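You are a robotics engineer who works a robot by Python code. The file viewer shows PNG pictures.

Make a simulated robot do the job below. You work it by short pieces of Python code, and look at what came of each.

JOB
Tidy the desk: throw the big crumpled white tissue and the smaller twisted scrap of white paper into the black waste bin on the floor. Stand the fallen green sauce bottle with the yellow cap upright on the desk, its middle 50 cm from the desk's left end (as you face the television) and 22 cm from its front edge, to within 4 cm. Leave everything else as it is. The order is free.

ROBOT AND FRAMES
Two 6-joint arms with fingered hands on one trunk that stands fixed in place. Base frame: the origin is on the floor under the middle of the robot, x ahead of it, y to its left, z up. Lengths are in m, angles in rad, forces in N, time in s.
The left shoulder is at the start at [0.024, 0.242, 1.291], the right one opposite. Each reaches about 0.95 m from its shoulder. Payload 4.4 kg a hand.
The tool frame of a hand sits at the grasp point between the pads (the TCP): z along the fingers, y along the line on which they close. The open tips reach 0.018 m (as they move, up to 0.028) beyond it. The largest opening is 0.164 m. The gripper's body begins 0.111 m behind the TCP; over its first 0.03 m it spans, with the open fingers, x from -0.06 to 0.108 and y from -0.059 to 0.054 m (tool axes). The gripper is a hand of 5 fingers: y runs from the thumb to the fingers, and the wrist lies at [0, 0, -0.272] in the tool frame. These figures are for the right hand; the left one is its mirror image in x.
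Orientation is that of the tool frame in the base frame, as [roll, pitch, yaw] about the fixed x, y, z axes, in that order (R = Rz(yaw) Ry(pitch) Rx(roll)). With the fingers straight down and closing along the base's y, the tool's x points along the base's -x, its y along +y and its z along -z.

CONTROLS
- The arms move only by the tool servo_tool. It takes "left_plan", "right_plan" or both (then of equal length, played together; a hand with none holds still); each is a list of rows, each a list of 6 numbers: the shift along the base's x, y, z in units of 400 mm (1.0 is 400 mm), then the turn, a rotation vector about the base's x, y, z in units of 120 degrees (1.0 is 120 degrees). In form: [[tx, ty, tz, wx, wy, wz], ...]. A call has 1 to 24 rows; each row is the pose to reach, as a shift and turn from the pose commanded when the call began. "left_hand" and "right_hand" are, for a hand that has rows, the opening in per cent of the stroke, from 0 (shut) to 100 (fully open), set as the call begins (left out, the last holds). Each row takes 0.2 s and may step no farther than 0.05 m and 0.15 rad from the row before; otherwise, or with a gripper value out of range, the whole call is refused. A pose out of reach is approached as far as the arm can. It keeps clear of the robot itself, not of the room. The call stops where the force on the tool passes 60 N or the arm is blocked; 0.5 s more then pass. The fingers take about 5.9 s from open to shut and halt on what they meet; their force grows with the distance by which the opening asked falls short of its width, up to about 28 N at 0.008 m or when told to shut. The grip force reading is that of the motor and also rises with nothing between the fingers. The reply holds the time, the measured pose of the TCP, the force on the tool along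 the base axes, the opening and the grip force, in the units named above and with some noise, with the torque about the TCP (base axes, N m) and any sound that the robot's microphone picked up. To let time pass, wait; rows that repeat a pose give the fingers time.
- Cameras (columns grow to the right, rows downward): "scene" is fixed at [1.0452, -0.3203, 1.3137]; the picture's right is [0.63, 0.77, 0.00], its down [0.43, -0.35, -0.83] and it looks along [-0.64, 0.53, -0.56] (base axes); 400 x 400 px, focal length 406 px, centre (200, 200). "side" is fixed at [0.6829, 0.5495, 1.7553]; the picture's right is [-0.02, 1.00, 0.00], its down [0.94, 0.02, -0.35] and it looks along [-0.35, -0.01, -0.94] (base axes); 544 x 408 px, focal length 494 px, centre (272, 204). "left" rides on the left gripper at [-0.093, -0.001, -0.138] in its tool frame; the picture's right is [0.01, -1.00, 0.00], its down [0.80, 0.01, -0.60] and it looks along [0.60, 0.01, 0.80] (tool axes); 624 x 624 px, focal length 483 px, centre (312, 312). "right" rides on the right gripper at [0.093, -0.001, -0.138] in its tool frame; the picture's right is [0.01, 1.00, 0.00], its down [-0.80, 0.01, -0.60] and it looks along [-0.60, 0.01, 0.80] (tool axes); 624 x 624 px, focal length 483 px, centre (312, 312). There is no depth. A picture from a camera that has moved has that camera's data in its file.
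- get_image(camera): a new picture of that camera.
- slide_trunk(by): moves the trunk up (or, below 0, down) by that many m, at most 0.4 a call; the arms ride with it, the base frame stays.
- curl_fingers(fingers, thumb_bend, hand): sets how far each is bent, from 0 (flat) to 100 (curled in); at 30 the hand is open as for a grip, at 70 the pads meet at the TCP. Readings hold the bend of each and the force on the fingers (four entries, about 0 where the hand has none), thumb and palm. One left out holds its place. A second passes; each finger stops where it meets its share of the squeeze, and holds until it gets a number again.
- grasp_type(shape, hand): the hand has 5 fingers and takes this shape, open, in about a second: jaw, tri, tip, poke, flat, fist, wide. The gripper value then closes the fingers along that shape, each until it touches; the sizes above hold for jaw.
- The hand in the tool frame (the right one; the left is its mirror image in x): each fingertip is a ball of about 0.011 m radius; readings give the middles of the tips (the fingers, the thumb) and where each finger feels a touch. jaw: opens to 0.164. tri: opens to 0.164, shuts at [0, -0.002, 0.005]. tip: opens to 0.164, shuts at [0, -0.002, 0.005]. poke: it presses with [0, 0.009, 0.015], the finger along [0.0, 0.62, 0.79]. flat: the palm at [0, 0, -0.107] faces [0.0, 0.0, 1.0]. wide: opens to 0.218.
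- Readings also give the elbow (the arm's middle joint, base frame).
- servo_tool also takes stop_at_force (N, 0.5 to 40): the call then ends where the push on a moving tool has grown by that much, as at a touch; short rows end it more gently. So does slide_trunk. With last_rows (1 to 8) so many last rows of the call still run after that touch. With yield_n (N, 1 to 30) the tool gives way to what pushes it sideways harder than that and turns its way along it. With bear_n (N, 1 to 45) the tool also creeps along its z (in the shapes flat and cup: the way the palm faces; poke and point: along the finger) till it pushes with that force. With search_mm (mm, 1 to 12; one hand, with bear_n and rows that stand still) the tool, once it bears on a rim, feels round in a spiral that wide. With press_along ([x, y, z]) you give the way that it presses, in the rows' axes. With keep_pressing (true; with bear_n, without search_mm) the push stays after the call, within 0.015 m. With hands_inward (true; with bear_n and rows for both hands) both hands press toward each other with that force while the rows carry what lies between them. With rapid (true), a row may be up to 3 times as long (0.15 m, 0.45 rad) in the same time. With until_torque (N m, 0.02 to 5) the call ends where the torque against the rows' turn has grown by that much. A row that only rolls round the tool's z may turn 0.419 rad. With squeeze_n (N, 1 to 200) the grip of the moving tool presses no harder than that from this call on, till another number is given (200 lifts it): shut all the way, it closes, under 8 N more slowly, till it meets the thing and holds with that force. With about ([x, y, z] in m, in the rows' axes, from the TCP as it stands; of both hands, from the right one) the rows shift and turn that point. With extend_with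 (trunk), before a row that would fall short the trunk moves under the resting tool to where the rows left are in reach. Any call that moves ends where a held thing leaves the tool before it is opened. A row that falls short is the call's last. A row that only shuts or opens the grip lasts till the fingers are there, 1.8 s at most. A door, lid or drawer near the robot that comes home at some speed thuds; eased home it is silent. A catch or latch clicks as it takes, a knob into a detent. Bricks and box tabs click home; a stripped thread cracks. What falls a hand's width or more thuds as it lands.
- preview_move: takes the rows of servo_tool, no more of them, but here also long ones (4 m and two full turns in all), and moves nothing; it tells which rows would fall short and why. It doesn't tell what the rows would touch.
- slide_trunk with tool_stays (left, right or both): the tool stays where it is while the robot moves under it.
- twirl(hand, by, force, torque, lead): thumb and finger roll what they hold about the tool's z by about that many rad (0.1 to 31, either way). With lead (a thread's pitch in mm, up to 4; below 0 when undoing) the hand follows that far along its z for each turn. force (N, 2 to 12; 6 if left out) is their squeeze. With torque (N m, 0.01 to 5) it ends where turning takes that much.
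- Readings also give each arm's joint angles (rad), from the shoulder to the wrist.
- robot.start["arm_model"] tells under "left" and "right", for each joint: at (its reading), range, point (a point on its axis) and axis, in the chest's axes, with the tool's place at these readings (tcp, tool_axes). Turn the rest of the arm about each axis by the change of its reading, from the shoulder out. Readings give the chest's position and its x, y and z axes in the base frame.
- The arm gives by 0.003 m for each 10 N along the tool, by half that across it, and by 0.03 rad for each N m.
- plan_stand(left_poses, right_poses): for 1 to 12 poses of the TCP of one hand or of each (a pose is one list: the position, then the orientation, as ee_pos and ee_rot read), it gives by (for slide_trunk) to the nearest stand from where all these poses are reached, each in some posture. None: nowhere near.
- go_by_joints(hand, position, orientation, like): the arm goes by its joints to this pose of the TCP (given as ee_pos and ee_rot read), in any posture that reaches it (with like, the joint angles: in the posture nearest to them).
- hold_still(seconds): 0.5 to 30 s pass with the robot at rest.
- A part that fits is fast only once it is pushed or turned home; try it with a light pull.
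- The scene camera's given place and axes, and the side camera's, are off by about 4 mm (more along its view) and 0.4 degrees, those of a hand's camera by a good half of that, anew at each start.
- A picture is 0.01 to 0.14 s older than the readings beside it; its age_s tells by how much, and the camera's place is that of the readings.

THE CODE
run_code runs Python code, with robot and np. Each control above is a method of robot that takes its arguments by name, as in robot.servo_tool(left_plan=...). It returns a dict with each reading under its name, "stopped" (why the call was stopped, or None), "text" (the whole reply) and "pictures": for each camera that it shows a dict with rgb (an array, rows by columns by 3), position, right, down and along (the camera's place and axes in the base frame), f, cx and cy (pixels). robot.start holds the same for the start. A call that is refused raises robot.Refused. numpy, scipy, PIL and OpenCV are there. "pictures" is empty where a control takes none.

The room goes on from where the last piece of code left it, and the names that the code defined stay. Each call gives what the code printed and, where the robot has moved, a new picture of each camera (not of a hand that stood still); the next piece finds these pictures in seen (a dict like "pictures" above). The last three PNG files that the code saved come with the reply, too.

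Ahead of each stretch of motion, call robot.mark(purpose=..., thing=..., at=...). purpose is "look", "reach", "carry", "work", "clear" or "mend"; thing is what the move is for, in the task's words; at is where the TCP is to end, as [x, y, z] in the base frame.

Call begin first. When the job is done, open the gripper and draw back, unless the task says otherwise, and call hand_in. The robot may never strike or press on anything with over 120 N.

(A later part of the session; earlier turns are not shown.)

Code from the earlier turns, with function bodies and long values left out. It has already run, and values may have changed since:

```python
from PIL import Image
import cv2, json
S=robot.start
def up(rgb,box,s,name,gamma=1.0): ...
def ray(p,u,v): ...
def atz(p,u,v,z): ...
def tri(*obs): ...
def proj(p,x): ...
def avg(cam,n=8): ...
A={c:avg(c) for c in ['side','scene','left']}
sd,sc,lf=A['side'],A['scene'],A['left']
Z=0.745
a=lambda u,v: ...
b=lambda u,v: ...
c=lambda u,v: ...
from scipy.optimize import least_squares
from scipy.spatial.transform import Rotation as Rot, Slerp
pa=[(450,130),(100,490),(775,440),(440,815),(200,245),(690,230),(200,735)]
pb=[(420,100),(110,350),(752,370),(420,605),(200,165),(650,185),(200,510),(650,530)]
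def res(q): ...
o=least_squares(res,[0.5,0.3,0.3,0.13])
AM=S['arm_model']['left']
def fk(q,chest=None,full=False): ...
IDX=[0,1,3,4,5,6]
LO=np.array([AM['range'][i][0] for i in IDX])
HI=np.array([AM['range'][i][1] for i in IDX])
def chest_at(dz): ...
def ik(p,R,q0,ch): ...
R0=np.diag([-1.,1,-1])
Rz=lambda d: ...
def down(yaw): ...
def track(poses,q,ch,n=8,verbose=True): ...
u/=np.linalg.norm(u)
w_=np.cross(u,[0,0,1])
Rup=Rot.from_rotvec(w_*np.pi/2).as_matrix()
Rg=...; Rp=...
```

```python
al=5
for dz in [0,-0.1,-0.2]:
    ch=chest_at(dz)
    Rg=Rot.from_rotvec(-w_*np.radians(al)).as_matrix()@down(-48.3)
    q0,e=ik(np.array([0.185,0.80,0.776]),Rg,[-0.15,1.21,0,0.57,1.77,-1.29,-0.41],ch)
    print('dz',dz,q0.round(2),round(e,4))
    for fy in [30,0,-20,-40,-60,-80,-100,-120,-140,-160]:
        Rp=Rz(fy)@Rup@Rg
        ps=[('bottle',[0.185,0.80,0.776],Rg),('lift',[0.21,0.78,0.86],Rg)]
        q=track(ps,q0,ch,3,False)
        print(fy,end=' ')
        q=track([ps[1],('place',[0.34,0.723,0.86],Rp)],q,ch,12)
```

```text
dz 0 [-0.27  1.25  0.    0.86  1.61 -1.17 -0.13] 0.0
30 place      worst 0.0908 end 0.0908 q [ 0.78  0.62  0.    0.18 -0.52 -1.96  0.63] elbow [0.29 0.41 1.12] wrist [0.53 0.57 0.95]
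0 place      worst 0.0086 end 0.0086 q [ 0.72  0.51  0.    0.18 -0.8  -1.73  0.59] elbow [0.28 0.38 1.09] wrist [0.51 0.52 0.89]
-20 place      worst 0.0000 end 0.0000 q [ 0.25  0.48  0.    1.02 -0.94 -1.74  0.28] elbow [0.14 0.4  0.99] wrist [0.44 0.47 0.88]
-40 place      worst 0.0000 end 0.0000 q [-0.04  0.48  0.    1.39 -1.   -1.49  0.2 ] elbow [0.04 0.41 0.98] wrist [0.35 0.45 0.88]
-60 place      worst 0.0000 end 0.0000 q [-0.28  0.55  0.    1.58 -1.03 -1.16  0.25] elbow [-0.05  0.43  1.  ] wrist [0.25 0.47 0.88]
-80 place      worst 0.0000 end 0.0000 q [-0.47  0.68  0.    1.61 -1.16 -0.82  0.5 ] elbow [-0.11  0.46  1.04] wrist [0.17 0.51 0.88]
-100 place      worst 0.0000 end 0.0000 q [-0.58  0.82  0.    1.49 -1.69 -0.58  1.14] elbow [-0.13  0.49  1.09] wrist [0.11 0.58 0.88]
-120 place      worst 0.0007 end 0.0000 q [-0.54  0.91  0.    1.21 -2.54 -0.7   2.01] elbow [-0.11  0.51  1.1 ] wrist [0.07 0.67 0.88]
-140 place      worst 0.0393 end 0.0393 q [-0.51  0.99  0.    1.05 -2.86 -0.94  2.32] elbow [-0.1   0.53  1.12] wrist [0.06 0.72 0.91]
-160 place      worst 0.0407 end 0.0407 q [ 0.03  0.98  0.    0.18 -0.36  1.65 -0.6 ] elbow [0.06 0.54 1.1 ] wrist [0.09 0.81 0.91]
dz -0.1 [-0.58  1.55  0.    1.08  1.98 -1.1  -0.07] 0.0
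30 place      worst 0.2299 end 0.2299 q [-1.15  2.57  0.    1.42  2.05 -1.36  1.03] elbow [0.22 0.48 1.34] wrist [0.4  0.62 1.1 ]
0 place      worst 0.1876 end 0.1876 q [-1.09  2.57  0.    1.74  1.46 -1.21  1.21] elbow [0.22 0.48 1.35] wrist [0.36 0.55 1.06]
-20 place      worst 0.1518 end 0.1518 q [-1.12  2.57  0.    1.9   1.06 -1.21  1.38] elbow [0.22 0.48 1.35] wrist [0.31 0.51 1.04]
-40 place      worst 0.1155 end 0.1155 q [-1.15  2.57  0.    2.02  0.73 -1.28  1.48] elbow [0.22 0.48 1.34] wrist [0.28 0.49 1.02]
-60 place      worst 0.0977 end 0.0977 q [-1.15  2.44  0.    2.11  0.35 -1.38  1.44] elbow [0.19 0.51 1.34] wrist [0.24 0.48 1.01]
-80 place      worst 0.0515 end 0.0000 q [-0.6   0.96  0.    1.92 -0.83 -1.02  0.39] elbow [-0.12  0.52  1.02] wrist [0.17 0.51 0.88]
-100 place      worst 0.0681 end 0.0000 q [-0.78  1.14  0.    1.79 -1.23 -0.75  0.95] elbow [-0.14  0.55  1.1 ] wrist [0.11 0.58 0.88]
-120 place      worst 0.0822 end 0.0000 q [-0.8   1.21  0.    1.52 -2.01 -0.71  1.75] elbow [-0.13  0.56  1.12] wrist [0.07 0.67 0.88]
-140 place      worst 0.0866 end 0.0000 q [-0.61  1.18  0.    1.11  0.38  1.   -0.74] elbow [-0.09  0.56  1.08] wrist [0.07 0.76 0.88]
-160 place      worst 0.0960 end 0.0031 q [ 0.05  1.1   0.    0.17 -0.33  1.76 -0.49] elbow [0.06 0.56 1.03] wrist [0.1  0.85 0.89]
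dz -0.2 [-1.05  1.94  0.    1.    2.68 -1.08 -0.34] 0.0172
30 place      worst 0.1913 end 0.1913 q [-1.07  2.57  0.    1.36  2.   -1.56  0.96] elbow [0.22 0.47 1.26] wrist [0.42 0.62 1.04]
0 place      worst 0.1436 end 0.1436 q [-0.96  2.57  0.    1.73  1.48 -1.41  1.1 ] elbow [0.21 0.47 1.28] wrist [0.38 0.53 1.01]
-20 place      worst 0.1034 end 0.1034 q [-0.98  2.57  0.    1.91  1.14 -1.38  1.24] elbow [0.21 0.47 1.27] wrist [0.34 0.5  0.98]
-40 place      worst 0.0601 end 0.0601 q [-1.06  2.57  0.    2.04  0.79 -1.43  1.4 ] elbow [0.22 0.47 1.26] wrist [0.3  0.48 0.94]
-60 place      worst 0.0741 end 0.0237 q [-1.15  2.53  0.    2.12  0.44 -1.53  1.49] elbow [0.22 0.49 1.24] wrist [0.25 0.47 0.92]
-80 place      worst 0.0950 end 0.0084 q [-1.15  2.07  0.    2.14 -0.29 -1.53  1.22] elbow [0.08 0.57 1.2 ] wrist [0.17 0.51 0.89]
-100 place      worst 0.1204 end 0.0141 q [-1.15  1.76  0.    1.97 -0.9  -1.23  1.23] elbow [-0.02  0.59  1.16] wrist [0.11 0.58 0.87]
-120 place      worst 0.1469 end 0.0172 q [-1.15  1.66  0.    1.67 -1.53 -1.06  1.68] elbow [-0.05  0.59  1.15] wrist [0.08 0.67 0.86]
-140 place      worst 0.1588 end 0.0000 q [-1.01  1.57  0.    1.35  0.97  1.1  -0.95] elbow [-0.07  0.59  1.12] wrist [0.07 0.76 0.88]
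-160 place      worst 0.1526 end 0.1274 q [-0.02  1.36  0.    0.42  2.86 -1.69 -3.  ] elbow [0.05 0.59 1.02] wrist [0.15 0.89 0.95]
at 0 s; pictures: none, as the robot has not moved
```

```python
def ortho(p,x0,x1,y0,y1,z,res=0.0004,grid=0.02,gamma=0.8):
    # picture: right=+y, down=+x
    xs=np.arange(x0,x1,res);ys=np.arange(y0,y1,res)
    X,Y=np.meshgrid(xs,ys,indexing='ij')
    uv=proj(p,np.stack([X.ravel(),Y.ravel(),np.full(X.size,z)],1)).reshape(*X.shape,2).astype(np.float32)-0.5
    im=cv2.remap(np.array(p['rgb']),uv[...,0],uv[...,1],cv2.INTER_CUBIC)
    im=(255*(im/255.)**gamma).astype(np.uint8).copy()
    if grid:
        for x in np.arange(np.ceil(x0/grid)*grid,x1,grid):
            r=int((x-x0)/res);cv2.putText(im,f'{x:.2f}',(0,r+4),0,0.4,(0,0,255),1)
            for y in np.arange(np.ceil(y0/grid)*grid,y1,grid):
                cc=int((y-y0)/res);cv2.circle(im,(cc,r),1,(255,0,0),-1);cv2.putText(im,f'{y:.2f}',(cc-14,10),0,0.4,(0,0,255),1)
    return im
Image.fromarray(ortho(sd,0.27,0.58,0.49,0.74,0.752,0.0003)).save('a.png')
# hand side view in the plane y=0.397
xs=np.arange(0.22,0.50,0.0003);zs=np.arange(1.24,0.94,-0.0003)
Zg,Xg=np.meshgrid(zs,xs,indexing='ij')
uv=proj(sc,np.stack([Xg.ravel(),np.full(Xg.size,0.397),Zg.ravel()],1)).reshape(*Xg.shape,2).astype(np.float32)-0.5
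up(sc['rgb'],(200,0,300,105),9,'b.png',0.5)
up(sd['rgb'],(120,90,260,210),8,'c.png',0.5)
print(proj(sc,lf['position']),proj(sd,lf['position']))
```

```text
[274.8789  31.7743] [164.8861 189.3117]
at 0 s; pictures: a.png, b.png, c.png
```

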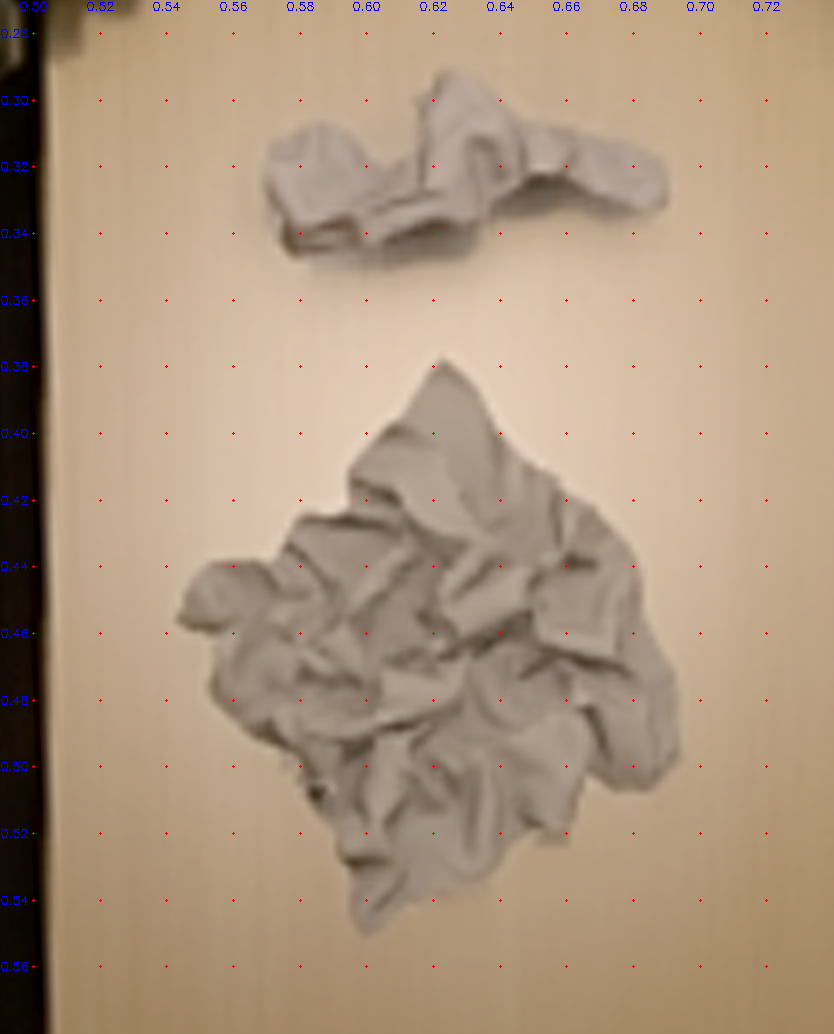

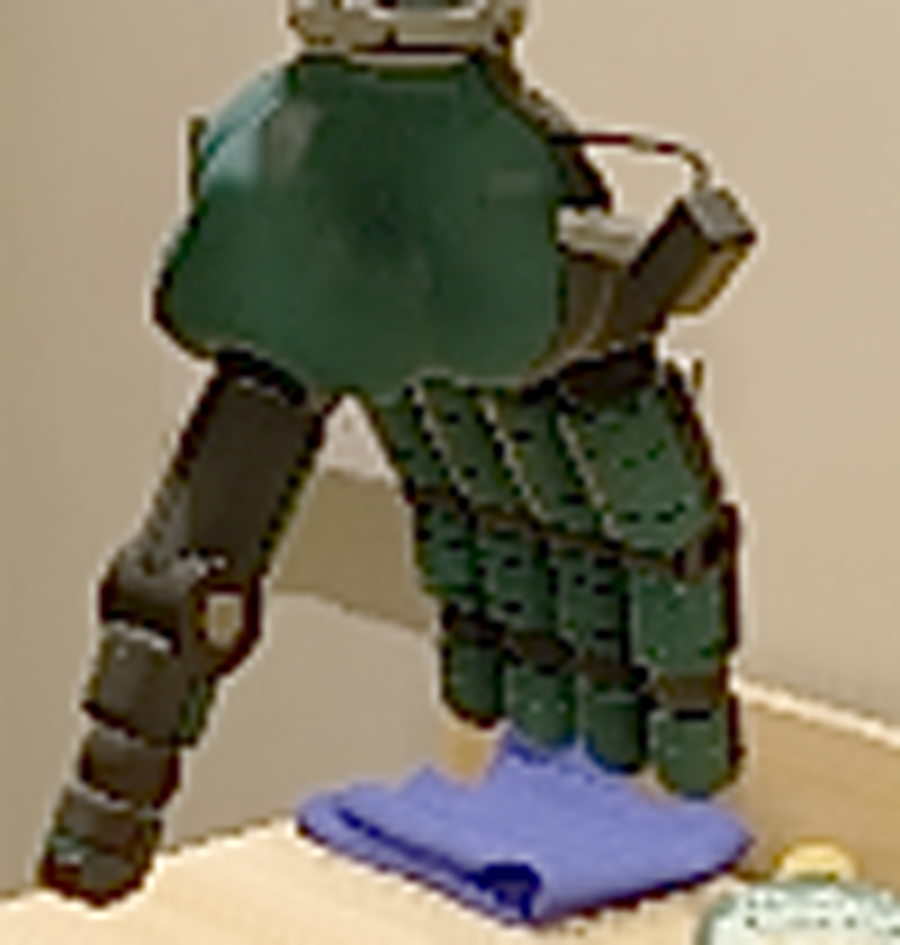

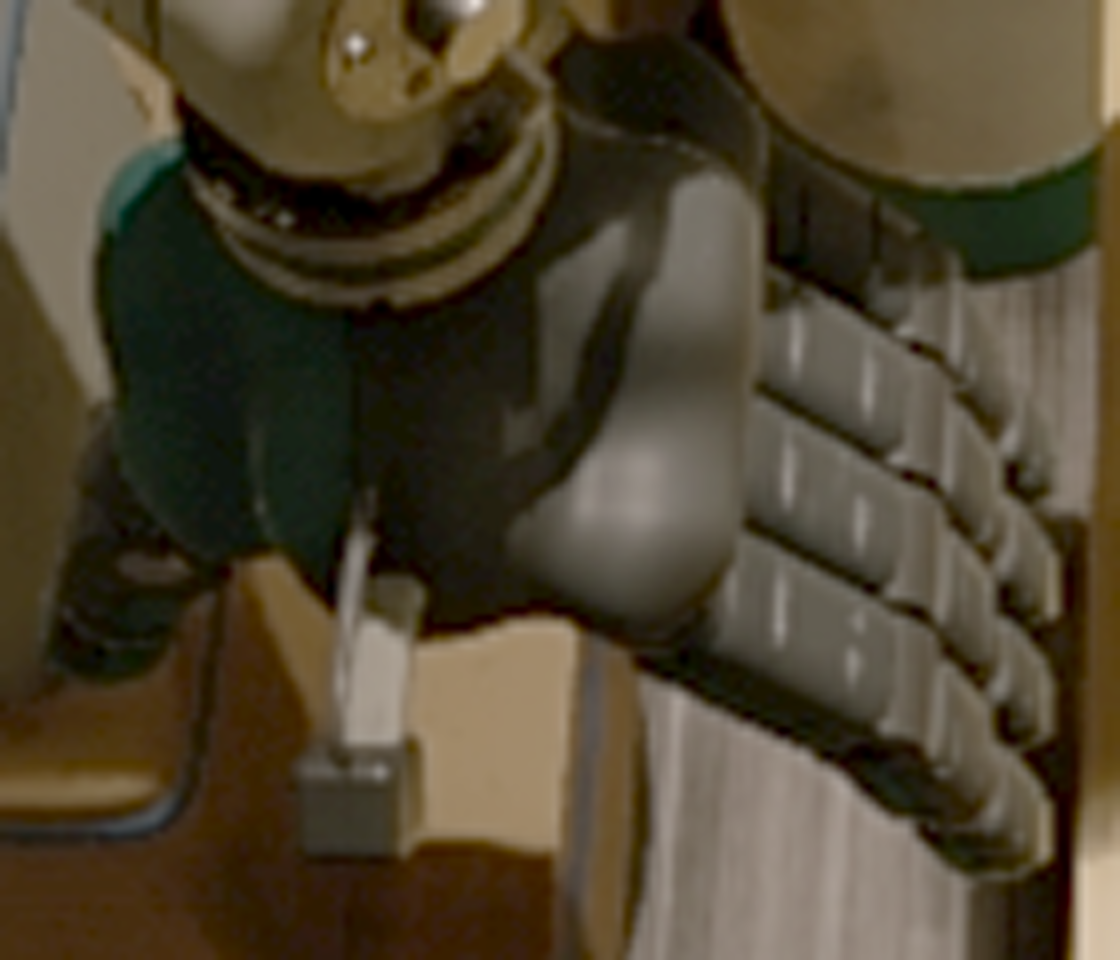

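```python
print('cam corner',tri((sc,200+755/9,237/9),(sd,120+395/8,90+857/8))[0]-np.array(S['left_ee_pos']))
last=S
def meas(r=None):
    r=r or last
    return np.array(r['left_ee_pos']),Rot.from_euler('xyz',r['left_ee_rot']).as_matrix()
cmd=list(meas(S))
def show(r):
    for k in ['stopped','clock','left_ee_pos','left_ee_rot','left_ft_force','left_ft_torque','left_grip_width','left_grip_force','left_finger forces','left_fingertips','left_joint angles']: print(k,r.get(k))
    known=set(S.keys())
    for k in r:
        if k not in known: print(k,r[k])
    for l in r['text'].splitlines():
        if not l.startswith(('left_','right_','clock','chest','trunk')): print('>>',l)
def path(wps,start=None,dp=0.042,dr=0.125,blend=0.35,ease=True):
    # wps: list of (p,R); rounded corners, eased ends
    K=[tuple(start or cmd)]+[(np.array(p,float),R) for p,R in wps]
    n=len(K);ps=np.array([k[0] for k in K]);qs=Rot.from_matrix([k[1] for k in K]).as_quat()
    for i in range(1,n):
        if qs[i]@qs[i-1]<0: qs[i]*=-1
    L=[max(np.linalg.norm(ps[i+1]-ps[i])/dp,Rot.from_matrix(K[i+1][1]@K[i][1].T).magnitude()/dr,1e-6) for i in range(n-1)]
    def seg(i,t):
        q=Slerp([0,1],Rot.from_quat(qs[i:i+2]))(float(np.clip(t,0,1))).as_quat()
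        if q@qs[i]<0:q=-q
        return np.r_[ps[i]*(1-t)+ps[i+1]*t,q]
    D=[]
    for i in range(n-1):
        t0=0 if i==0 else min(blend,1.5*blend*L[i-1]/L[i]);t1=1 if i==n-2 else 1-min(blend,1.5*blend*L[i+1]/L[i])
        if i>0:
            a0=D[-1];c0=seg(i,0);b0=seg(i,t0)
            D+=[(1-t)**2*a0+2*t*(1-t)*c0+t*t*b0 for t in np.linspace(0,1,30)[1:-1]]
        D+=[seg(i,t) for t in np.linspace(t0,t1,40)]
    D=np.array(D);RR=Rot.from_quat(D[:,3:])
    ds=np.maximum(np.linalg.norm(np.diff(D[:,:3],axis=0),axis=1)/dp,(RR[1:]*RR[:-1].inv()).magnitude()/dr)+1e-9
    s=np.r_[0,np.cumsum(ds)]
    for m in range(1,200):
        v=np.array([min(1,(i+1)/3.,(m-i)/3.) if ease else 1 for i in range(m)])
        if v.sum()>=s[-1]:break
    ss=np.minimum(np.cumsum(v)/v.sum()*s[-1],s[-1]);sl=Slerp(s,RR)
    return [(np.array([np.interp(x,s,D[:,j]) for j in range(3)]),sl(x).as_matrix()) for x in ss]
def rows(pl):
    return [list(map(float,np.r_[(p-cmd[0])/0.4,Rot.from_matrix(R@cmd[1].T).as_rotvec()/np.radians(120)])) for p,R in pl]
def run(pl,hand=None,**kw):
    global last,cmd
    for i in range(0,len(pl),24):
        part=pl[i:i+24]
        if hand is not None and i==0: r=robot.servo_tool(left_plan=rows(part),left_hand=hand,**kw)
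        else: r=robot.servo_tool(left_plan=rows(part),**kw)
        last=r
        if r['stopped']:
            cmd=list(meas(r));break
        cmd=list(part[-1])
    return r
def slide(by,**kw):
    global last,cmd
    r=robot.slide_trunk(by=by,**kw);last=r
    if r['stopped']: cmd=list(meas(r))
    elif 'tool_stays' not in kw: cmd[0]=cmd[0]+[0,0,by]
    return r
def check(pl,q=None,ch=None,every=3):
    q=np.array(last['left_joint angles']) if q is None else q;ch=ch or last
    for i,(p,R) in enumerate(pl):
        q2,e=ik(p,R,q,ch);dq=np.abs(q2-q).max();q=q2
        if i%every==0 or e>0.001 or i==len(pl)-1:
            pts,_=fk(q,ch,True);print(i,p.round(3),f'e {e:.4f} dq {dq:.2f}',q.round(2),'elb',pts[3].round(2),'wr',pts[5].round(2))
    return q
Rt=down(-57)
robot.mark(purpose='reach',thing='big crumpled white tissue',at=[0.469,0.624,0.772])
pl=path([([0.469,0.624,0.955],Rt)])
print(len(pl),robot.preview_move(left_plan=rows(pl))['text'])
check(pl)
```

```text
cam corner [0.1092 0.0083 0.1496]
10 every row is in reach
left fingertips at the last pose, as now bent (base frame): [[0.568, 0.639, 0.951], [0.553, 0.663, 0.951], [0.537, 0.687, 0.951], [0.521, 0.711, 0.951], [0.386, 0.571, 0.954]]
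0 [0.338 0.407 0.986] e 0.0000 dq 0.10 [ 0.07  1.28  0.    2.22  1.38 -1.79  2.19] elb [0.07 0.58 1.19] wr [0.34 0.41 1.26]
3 [0.383 0.483 0.975] e 0.0000 dq 0.22 [ 0.11  1.28  0.    1.94  1.33 -1.76  1.59] elb [0.08 0.58 1.19] wr [0.38 0.48 1.25]
6 [0.435 0.567 0.963] e 0.0000 dq 0.23 [ 0.26  1.18  0.    1.57  1.19 -1.81  0.9 ] elb [0.11 0.56 1.17] wr [0.44 0.57 1.23]
9 [0.469 0.624 0.955] e 0.0000 dq 0.08 [ 0.41  1.11  0.    1.27  1.04 -1.81  0.42] elb [0.16 0.55 1.16] wr [0.47 0.62 1.23]
at 0 s; pictures: scene, side
```

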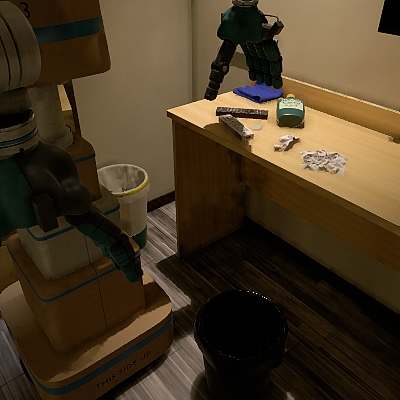

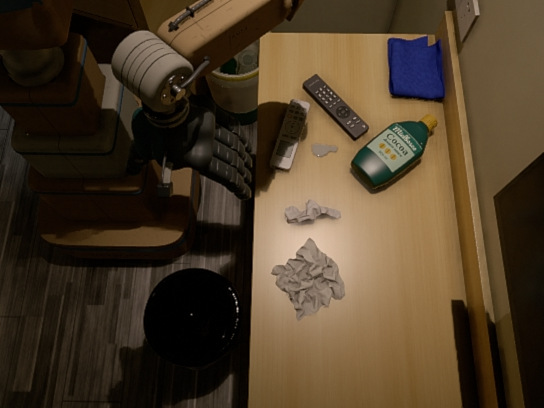

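```python
r=run(pl);show(r)
H1=robot.get_image(camera='left')['pictures']['left']
r=slide(-0.11);show(r)
H2=robot.get_image(camera='left')['pictures']['left']
up(H1['rgb'],(0,0,624,624),2,'a.png');up(H2['rgb'],(0,0,624,624),2,'b.png')
```

```text
stopped None
clock 3.3
left_ee_pos [0.4682, 0.6246, 0.9549]
left_ee_rot [-3.141, 0.002, 2.15]
left_ft_force [1.3, 0.7, 0.4]
left_ft_torque [0.01, -0.01, 0.02]
left_grip_width 0.1638
left_grip_force 0.1
left_finger forces [0.0, 0.0, 0.1, 0.0, 0.0, 0.1]
left_fingertips [[-0.0434, 0.0929, 0.0064], [-0.0137, 0.0928, 0.0063], [0.0141, 0.0928, 0.0057], [0.0427, 0.0927, 0.0054], [-0.0002, -0.0962, 0.0025]]
left_joint angles [0.377, 1.141, 0.0, 1.312, 1.091, -1.801, 0.452]
left joints allow a turn about the tool's z of [3.316, -2.443]
>> left joints allow a turn about the tool's z of: [3.316, -2.443]
stopped None
clock 5.2
left_ee_pos [0.4668, 0.6241, 0.8486]
left_ee_rot [-3.141, 0.002, 2.15]
left_ft_force [-0.4, 0.7, -0.6]
left_ft_torque [-0.01, 0.02, 0.01]
left_grip_width 0.1638
left_grip_force 0.0
left_finger forces [0.0, 0.1, 0.0, 0.0, 0.0, 0.0]
left_fingertips [[-0.0434, 0.0929, 0.0064], [-0.0137, 0.0928, 0.0063], [0.0141, 0.0928, 0.0057], [0.0427, 0.0927, 0.0054], [-0.0002, -0.0962, 0.0025]]
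left_joint angles [0.36, 1.183, 0.0, 1.353, 1.145, -1.778, 0.482]
at 5 s; pictures: scene, right, left, side, a.png, b.png
```

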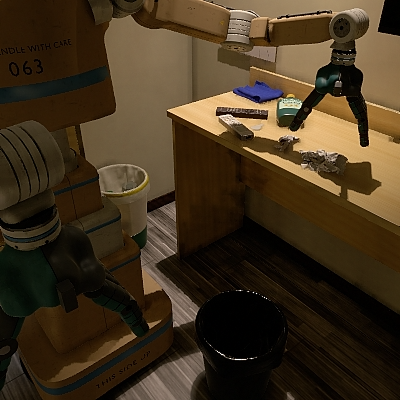

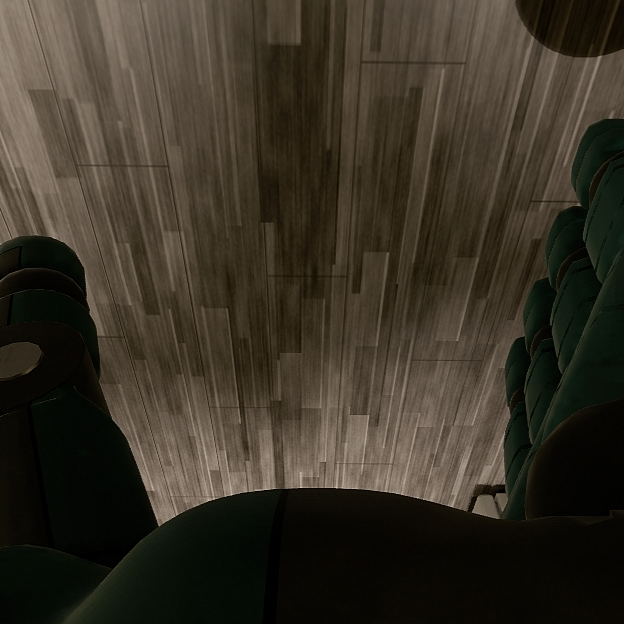

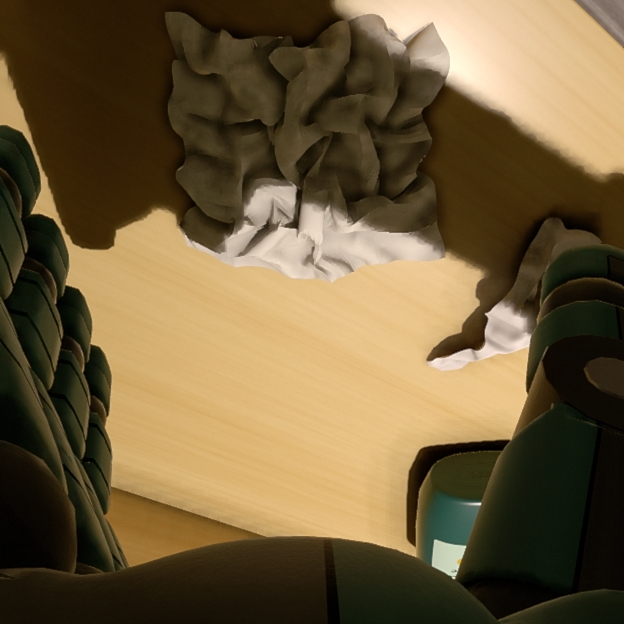

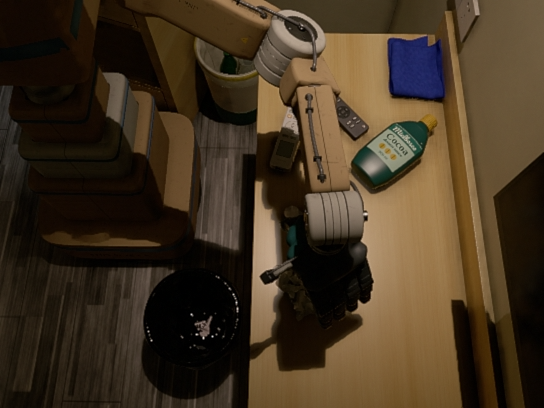

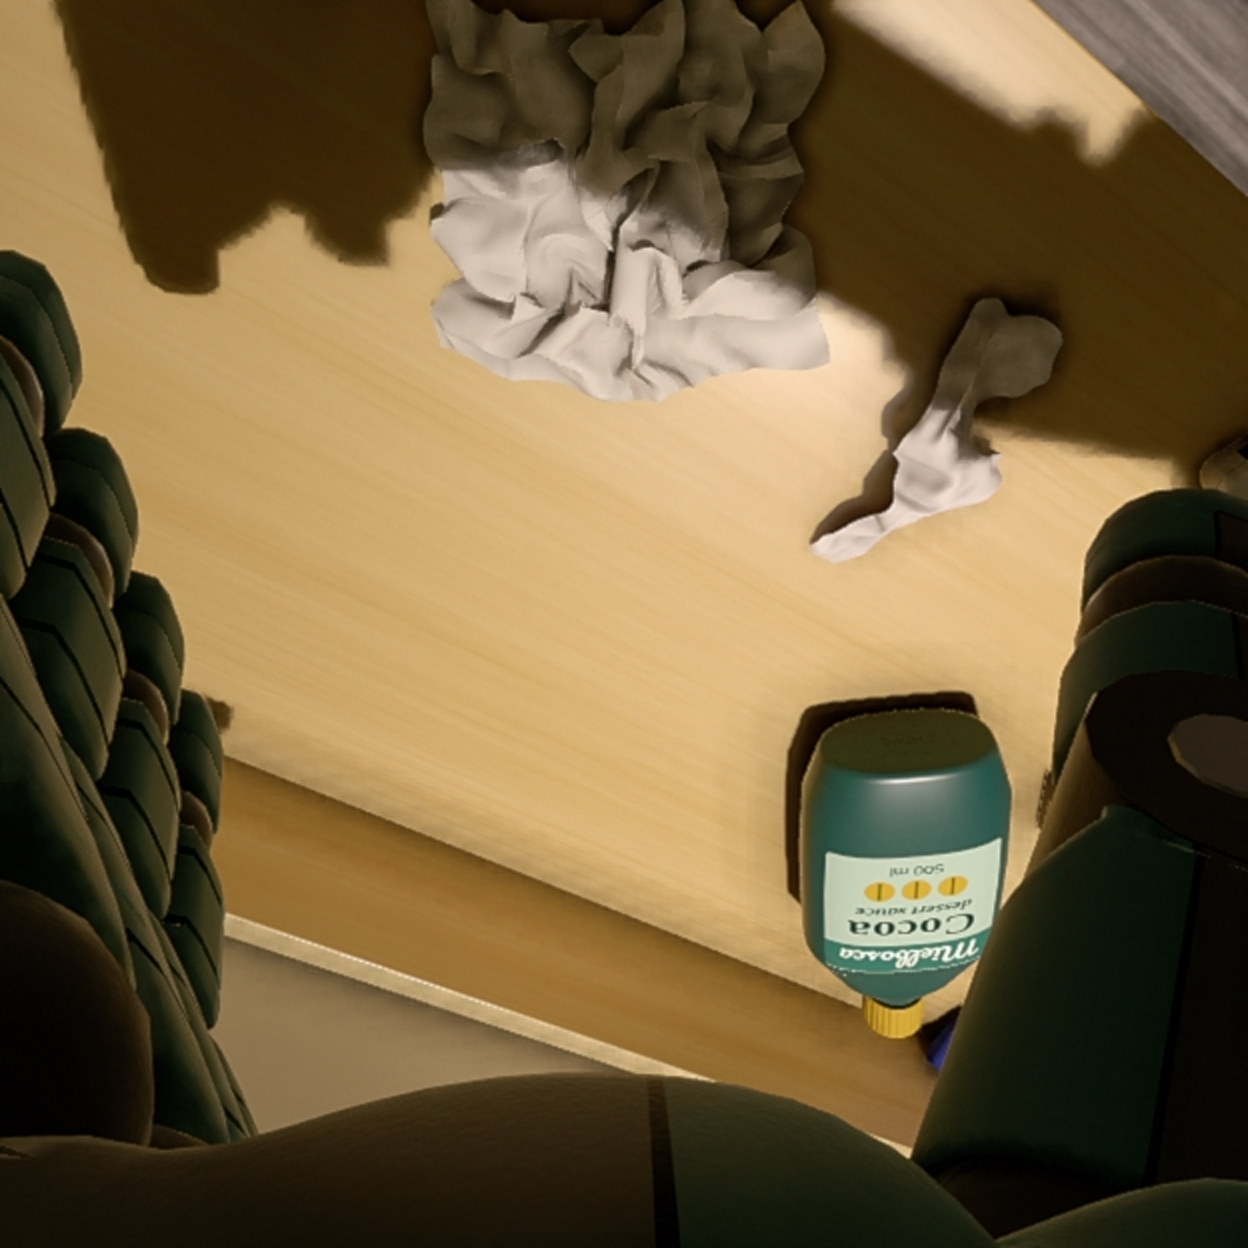

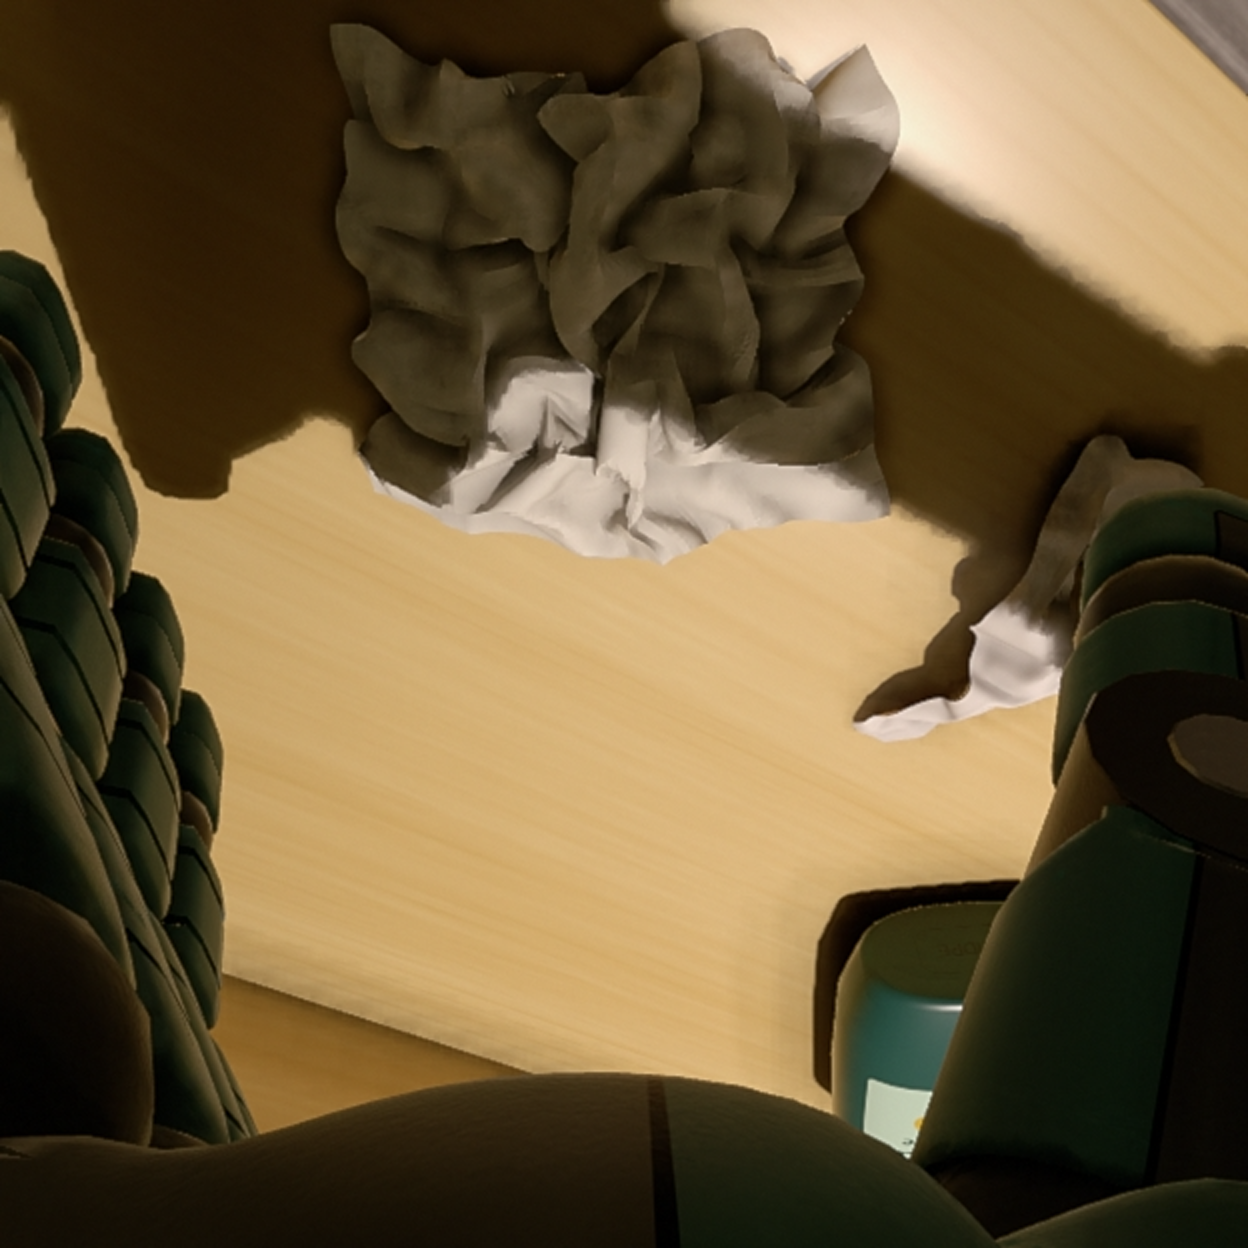

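```python
print(last['chest position'],last['chest axes'],last['trunk travel left (down, up)'])
h1=lambda u,v:(H1,u/2,v/2);h2=lambda u,v:(H2,u/2,v/2)
print('A',tri(h1(829,362),h2(889,514)),tri(h1(829,362),h2(889,514),a(298,890),b(803,650)))
print('B',tri(h1(802,0),h2(864,45)),tri(h2(864,45),a(108,1062)))
print('C',tri(h2(331,26),a(240,1300),b(1148,838)))
print('peak',tri(h1(570,50),h2(540,113)),tri(h1(661,165),h2(664,266)),tri(h1(712,103),h2(728,191)),tri(h1(516,296),h2(452,480)))
print('left edge',tri(h1(432,220),h2(352,348)),tri(h1(433,58),h2(346,122)),tri(h1(440,345),h2(374,488)))
print('right edge',tri(h1(787,125),h2(845,220)),tri(h1(803,172),h2(863,280)),tri(h1(781,224),h2(835,343)))
print('scrap tip',tri(h1(811,546),h2(856,724)),tri(h1(894,453),h2(972,626)),tri(h1(990,298),h2(1105,436)))
print('label corner',tri(h1(826,852),h2(868,1078)),tri(h1(826,852),h2(868,1078),a(714,563),b(823,328)))
print('dots',tri(h1(916,889),a(688,456),b(727,281)),tri(h1(1001,838),a(580,433),b(632,311)))
p,R=meas()
for q in [(331,26),(338,215),(352,348),(362,450),(898,120),(845,220),(863,280),(868,370),(889,514),(660,562),(570,75)]:
    print(q,R.T@(atz(*h2(*q),0.749)-p))
```

```text
[0.0184, 0.0038, 1.1806] [[0.9989, -0.0001, -0.0476], [0.0, 1.0, -0.0027], [0.0476, 0.0027, 0.9989]] [-0.433, 0.309]
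A (array([0.3793, 0.6209, 0.7495]), [0.0005, 0.0005]) (array([0.3765, 0.6229, 0.7436]), [0.0007, 0.001, 0.0008, 0.0009])
B (array([0.4567, 0.5371, 0.7337]), [0.0005, 0.0005]) (array([0.4978, 0.5438, 0.9257]), [0.0043, 0.0043])
C (array([0.5518, 0.5954, 0.7506]), [0.0051, 0.0042, 0.003])
peak (array([0.5113, 0.5903, 0.719 ]), [0.0002, 0.0002]) (array([0.4674, 0.6015, 0.7326]), [0.0001, 0.0001]) (array([0.4655, 0.5764, 0.7414]), [0.0008, 0.0008]) (array([0.495 , 0.6411, 0.8133]), [0.0005, 0.0005])
left edge (array([0.5255, 0.6518, 0.7599]), [0.0, 0.0]) (array([0.5482, 0.6136, 0.7365]), [0.0008, 0.0008]) (array([0.504 , 0.6983, 0.7371]), [0.0003, 0.0003])
right edge (array([0.4435, 0.5663, 0.7569]), [0.0006, 0.0006]) (array([0.4293, 0.5748, 0.7518]), [0.0005, 0.0005]) (array([0.4243, 0.5914, 0.7494]), [0.0011, 0.0011])
scrap tip (array([0.3327, 0.6884, 0.7473]), [0.0004, 0.0004]) (array([0.3389, 0.6334, 0.7593]), [0.0006, 0.0006]) (array([0.346 , 0.5718, 0.7487]), [0.0004, 0.0004])
label corner (array([0.2424, 0.7997, 0.7926]), [0.0002, 0.0002]) (array([0.2391, 0.8008, 0.7885]), [0.002, 0.0025, 0.0016, 0.0032])
dots (array([0.1923, 0.7906, 0.7966]), [0.0029, 0.0014, 0.0018]) (array([0.178 , 0.7462, 0.7897]), [0.0033, 0.0019, 0.0019])
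(331, 26) [-0.0739  0.0593  0.0997]
(338, 215) [-0.0364  0.065   0.0996]
(352, 348) [-0.0046  0.0675  0.0996]
(362, 450) [0.0237 0.0699 0.0995]
(898, 120) [-0.0547 -0.0624  0.0997]
(845, 220) [-0.0338 -0.0533  0.0997]
(863, 280) [-0.0199 -0.0594  0.0997]
(868, 370) [ 0.0029 -0.0637  0.0996]
(889, 514) [ 0.0455 -0.0756  0.0996]
(660, 562) [ 0.0607 -0.011   0.0995]
(570, 75) [-0.0643  0.0096  0.0997]
at 5 s; pictures: none, as the robot has not moved
```

```python
cmd=list(meas())
g=cmd[0]+Rt@np.array([-0.005,0.003,0]);print(g)
robot.mark(purpose='reach',thing='big crumpled white tissue',at=[float(g[0]),float(g[1]),0.762])
r=run(path([([g[0],g[1],0.770],Rt)]));show(r)
r=run([(np.array([g[0],g[1],z]),Rt) for z in np.arange(0.768,0.7539,-0.002)],stop_at_force=3);show(r)
```

```text
[0.472  0.6215 0.8486]
stopped None
clock 6.5
left_ee_pos [0.4725, 0.6211, 0.7698]
left_ee_rot [-3.14, -0.001, 2.141]
left_ft_force [-0.3, -0.3, -0.4]
left_ft_torque [-0.02, -0.02, 0.02]
left_grip_width 0.1638
left_grip_force 0.1
left_finger forces [0.0, 0.0, 0.1, 0.0, 0.1, 0.0]
left_fingertips [[-0.0434, 0.0929, 0.0064], [-0.0137, 0.0928, 0.0063], [0.0141, 0.0928, 0.0057], [0.0427, 0.0927, 0.0054], [-0.0002, -0.0962, 0.0025]]
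left_joint angles [0.337, 1.045, 0.0, 1.269, 1.004, -1.688, 0.408]
left joints allow a turn about the tool's z of [3.316, -2.618]
>> left joints allow a turn about the tool's z of: [3.316, -2.618]
stopped stopped in row 4 (left hand): the force on the tool changed by as much as was asked; the commanded pose now lies on the row's line, as far along as the tool got
clock 7.7
left_ee_pos [0.4719, 0.6197, 0.7671]
left_ee_rot [3.137, 0.003, 2.142]
left_ft_force [0.5, 1.1, 2.3]
left_ft_torque [0.0, -0.01, 0.02]
left_grip_width 0.1638
left_grip_force 0.1
left_finger forces [0.1, 0.2, 0.3, 0.2, 0.6, 0.0]
left_fingertips [[-0.0434, 0.0929, 0.0064], [-0.0137, 0.0928, 0.0063], [0.0141, 0.0928, 0.0057], [0.0427, 0.0927, 0.0054], [-0.0002, -0.0962, 0.0025]]
left_joint angles [0.335, 1.04, 0.0, 1.269, 0.998, -1.682, 0.408]
left_touch [None, None, None, None, [-0.0001, -0.0979, 0.0163]]
left joints allow a turn about the tool's z of [3.316, -2.618]
stopped in row 4 (left hand) the force on the tool changed by as much as was asked; the commanded pose now lies on the row's line, as far along as the tool got
>> left joints allow a turn about the tool's z of: [3.316, -2.618]
>> stopped in row 4 (left hand): the force on the tool changed by as much as was asked; the commanded pose now lies on the row's line, as far along as the tool got
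at 8 s; pictures: scene, left, side
```

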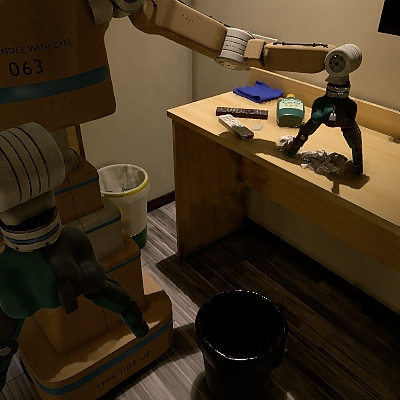

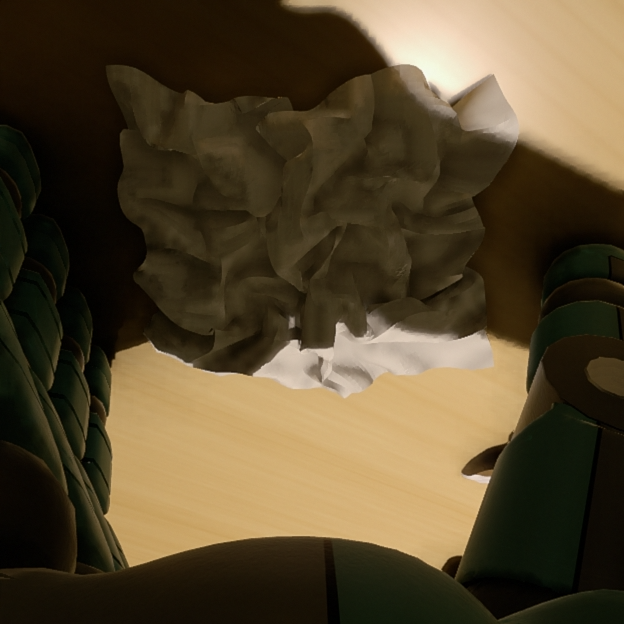

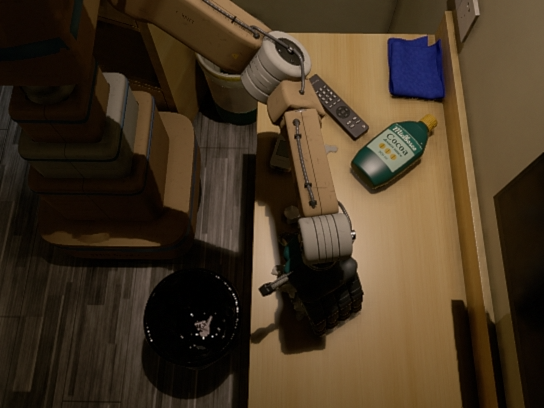

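```python
Z=0.750
arc=lambda w:0.010*(1-((w-0.082)/0.082)**2)
cmd=[np.array([g[0],g[1],0.767]),Rt]
robot.mark(purpose='reach',thing='big crumpled white tissue',at=[float(g[0]),float(g[1]),0.775])
pl=[(np.array([g[0],g[1],min(0.7755,0.768+arc(0.164-0.0056*(i+1)))]),Rt) for i in range(11)]
r=run(pl,hand=64,squeeze_n=10);show(r)
```

```text
stopped None
clock 10.1
left_ee_pos [0.4725, 0.6219, 0.7729]
left_ee_rot [3.139, 0.003, 2.142]
left_ft_force [-0.4, -0.3, 0.2]
left_ft_torque [0.04, -0.03, -0.01]
left_grip_width 0.1054
left_grip_force 0.1
left_finger forces [0.1, 0.0, 0.1, 0.0, 0.0, 0.0]
left_fingertips [[-0.0433, 0.0639, 0.007], [-0.0145, 0.0646, 0.0069], [0.0139, 0.064, 0.0071], [0.043, 0.0639, 0.0071], [-0.0006, -0.0671, 0.0036]]
left_joint angles [0.339, 1.051, 0.0, 1.276, 1.009, -1.693, 0.414]
left_mean force [0.01, -0.07, -0.1]
right_mean force [0.4, 0.12, -0.06]
left joints allow a turn about the tool's z of [3.316, -2.618]
>> left joints allow a turn about the tool's z of: [3.316, -2.618]
at 10 s; pictures: scene, left, side
```

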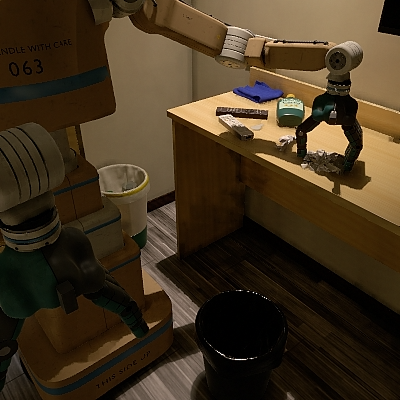

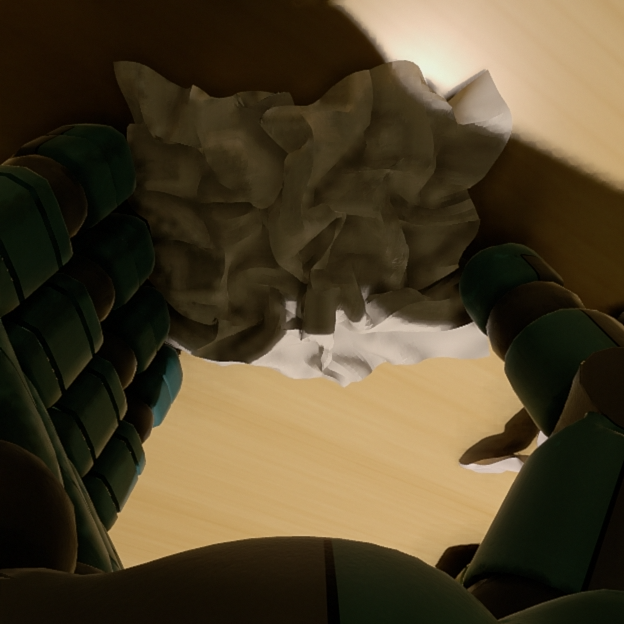

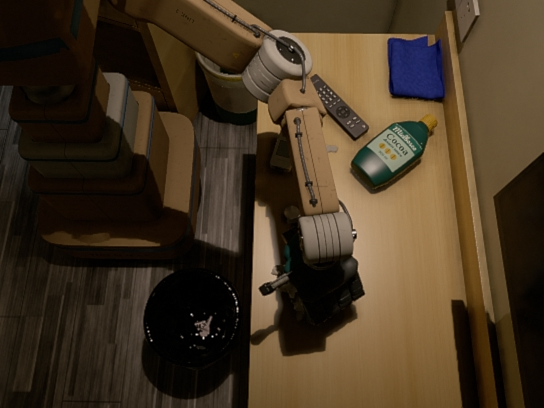

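```python
H3=avg('left',4)
up(H3['rgb'],(0,0,624,480),2.2,'a.png',0.55)
s3=avg('scene',6)
up(s3['rgb'],(270,110,380,190),10,'b.png',0.6)
Image.fromarray(np.hstack([ortho(h,0.36,0.58,0.52,0.72,0.755,0.0003,gamma=0.55) for h in (H2,H3)])).save('c.png')
```

```text
at 10 s; pictures: a.png, b.png, c.png
```

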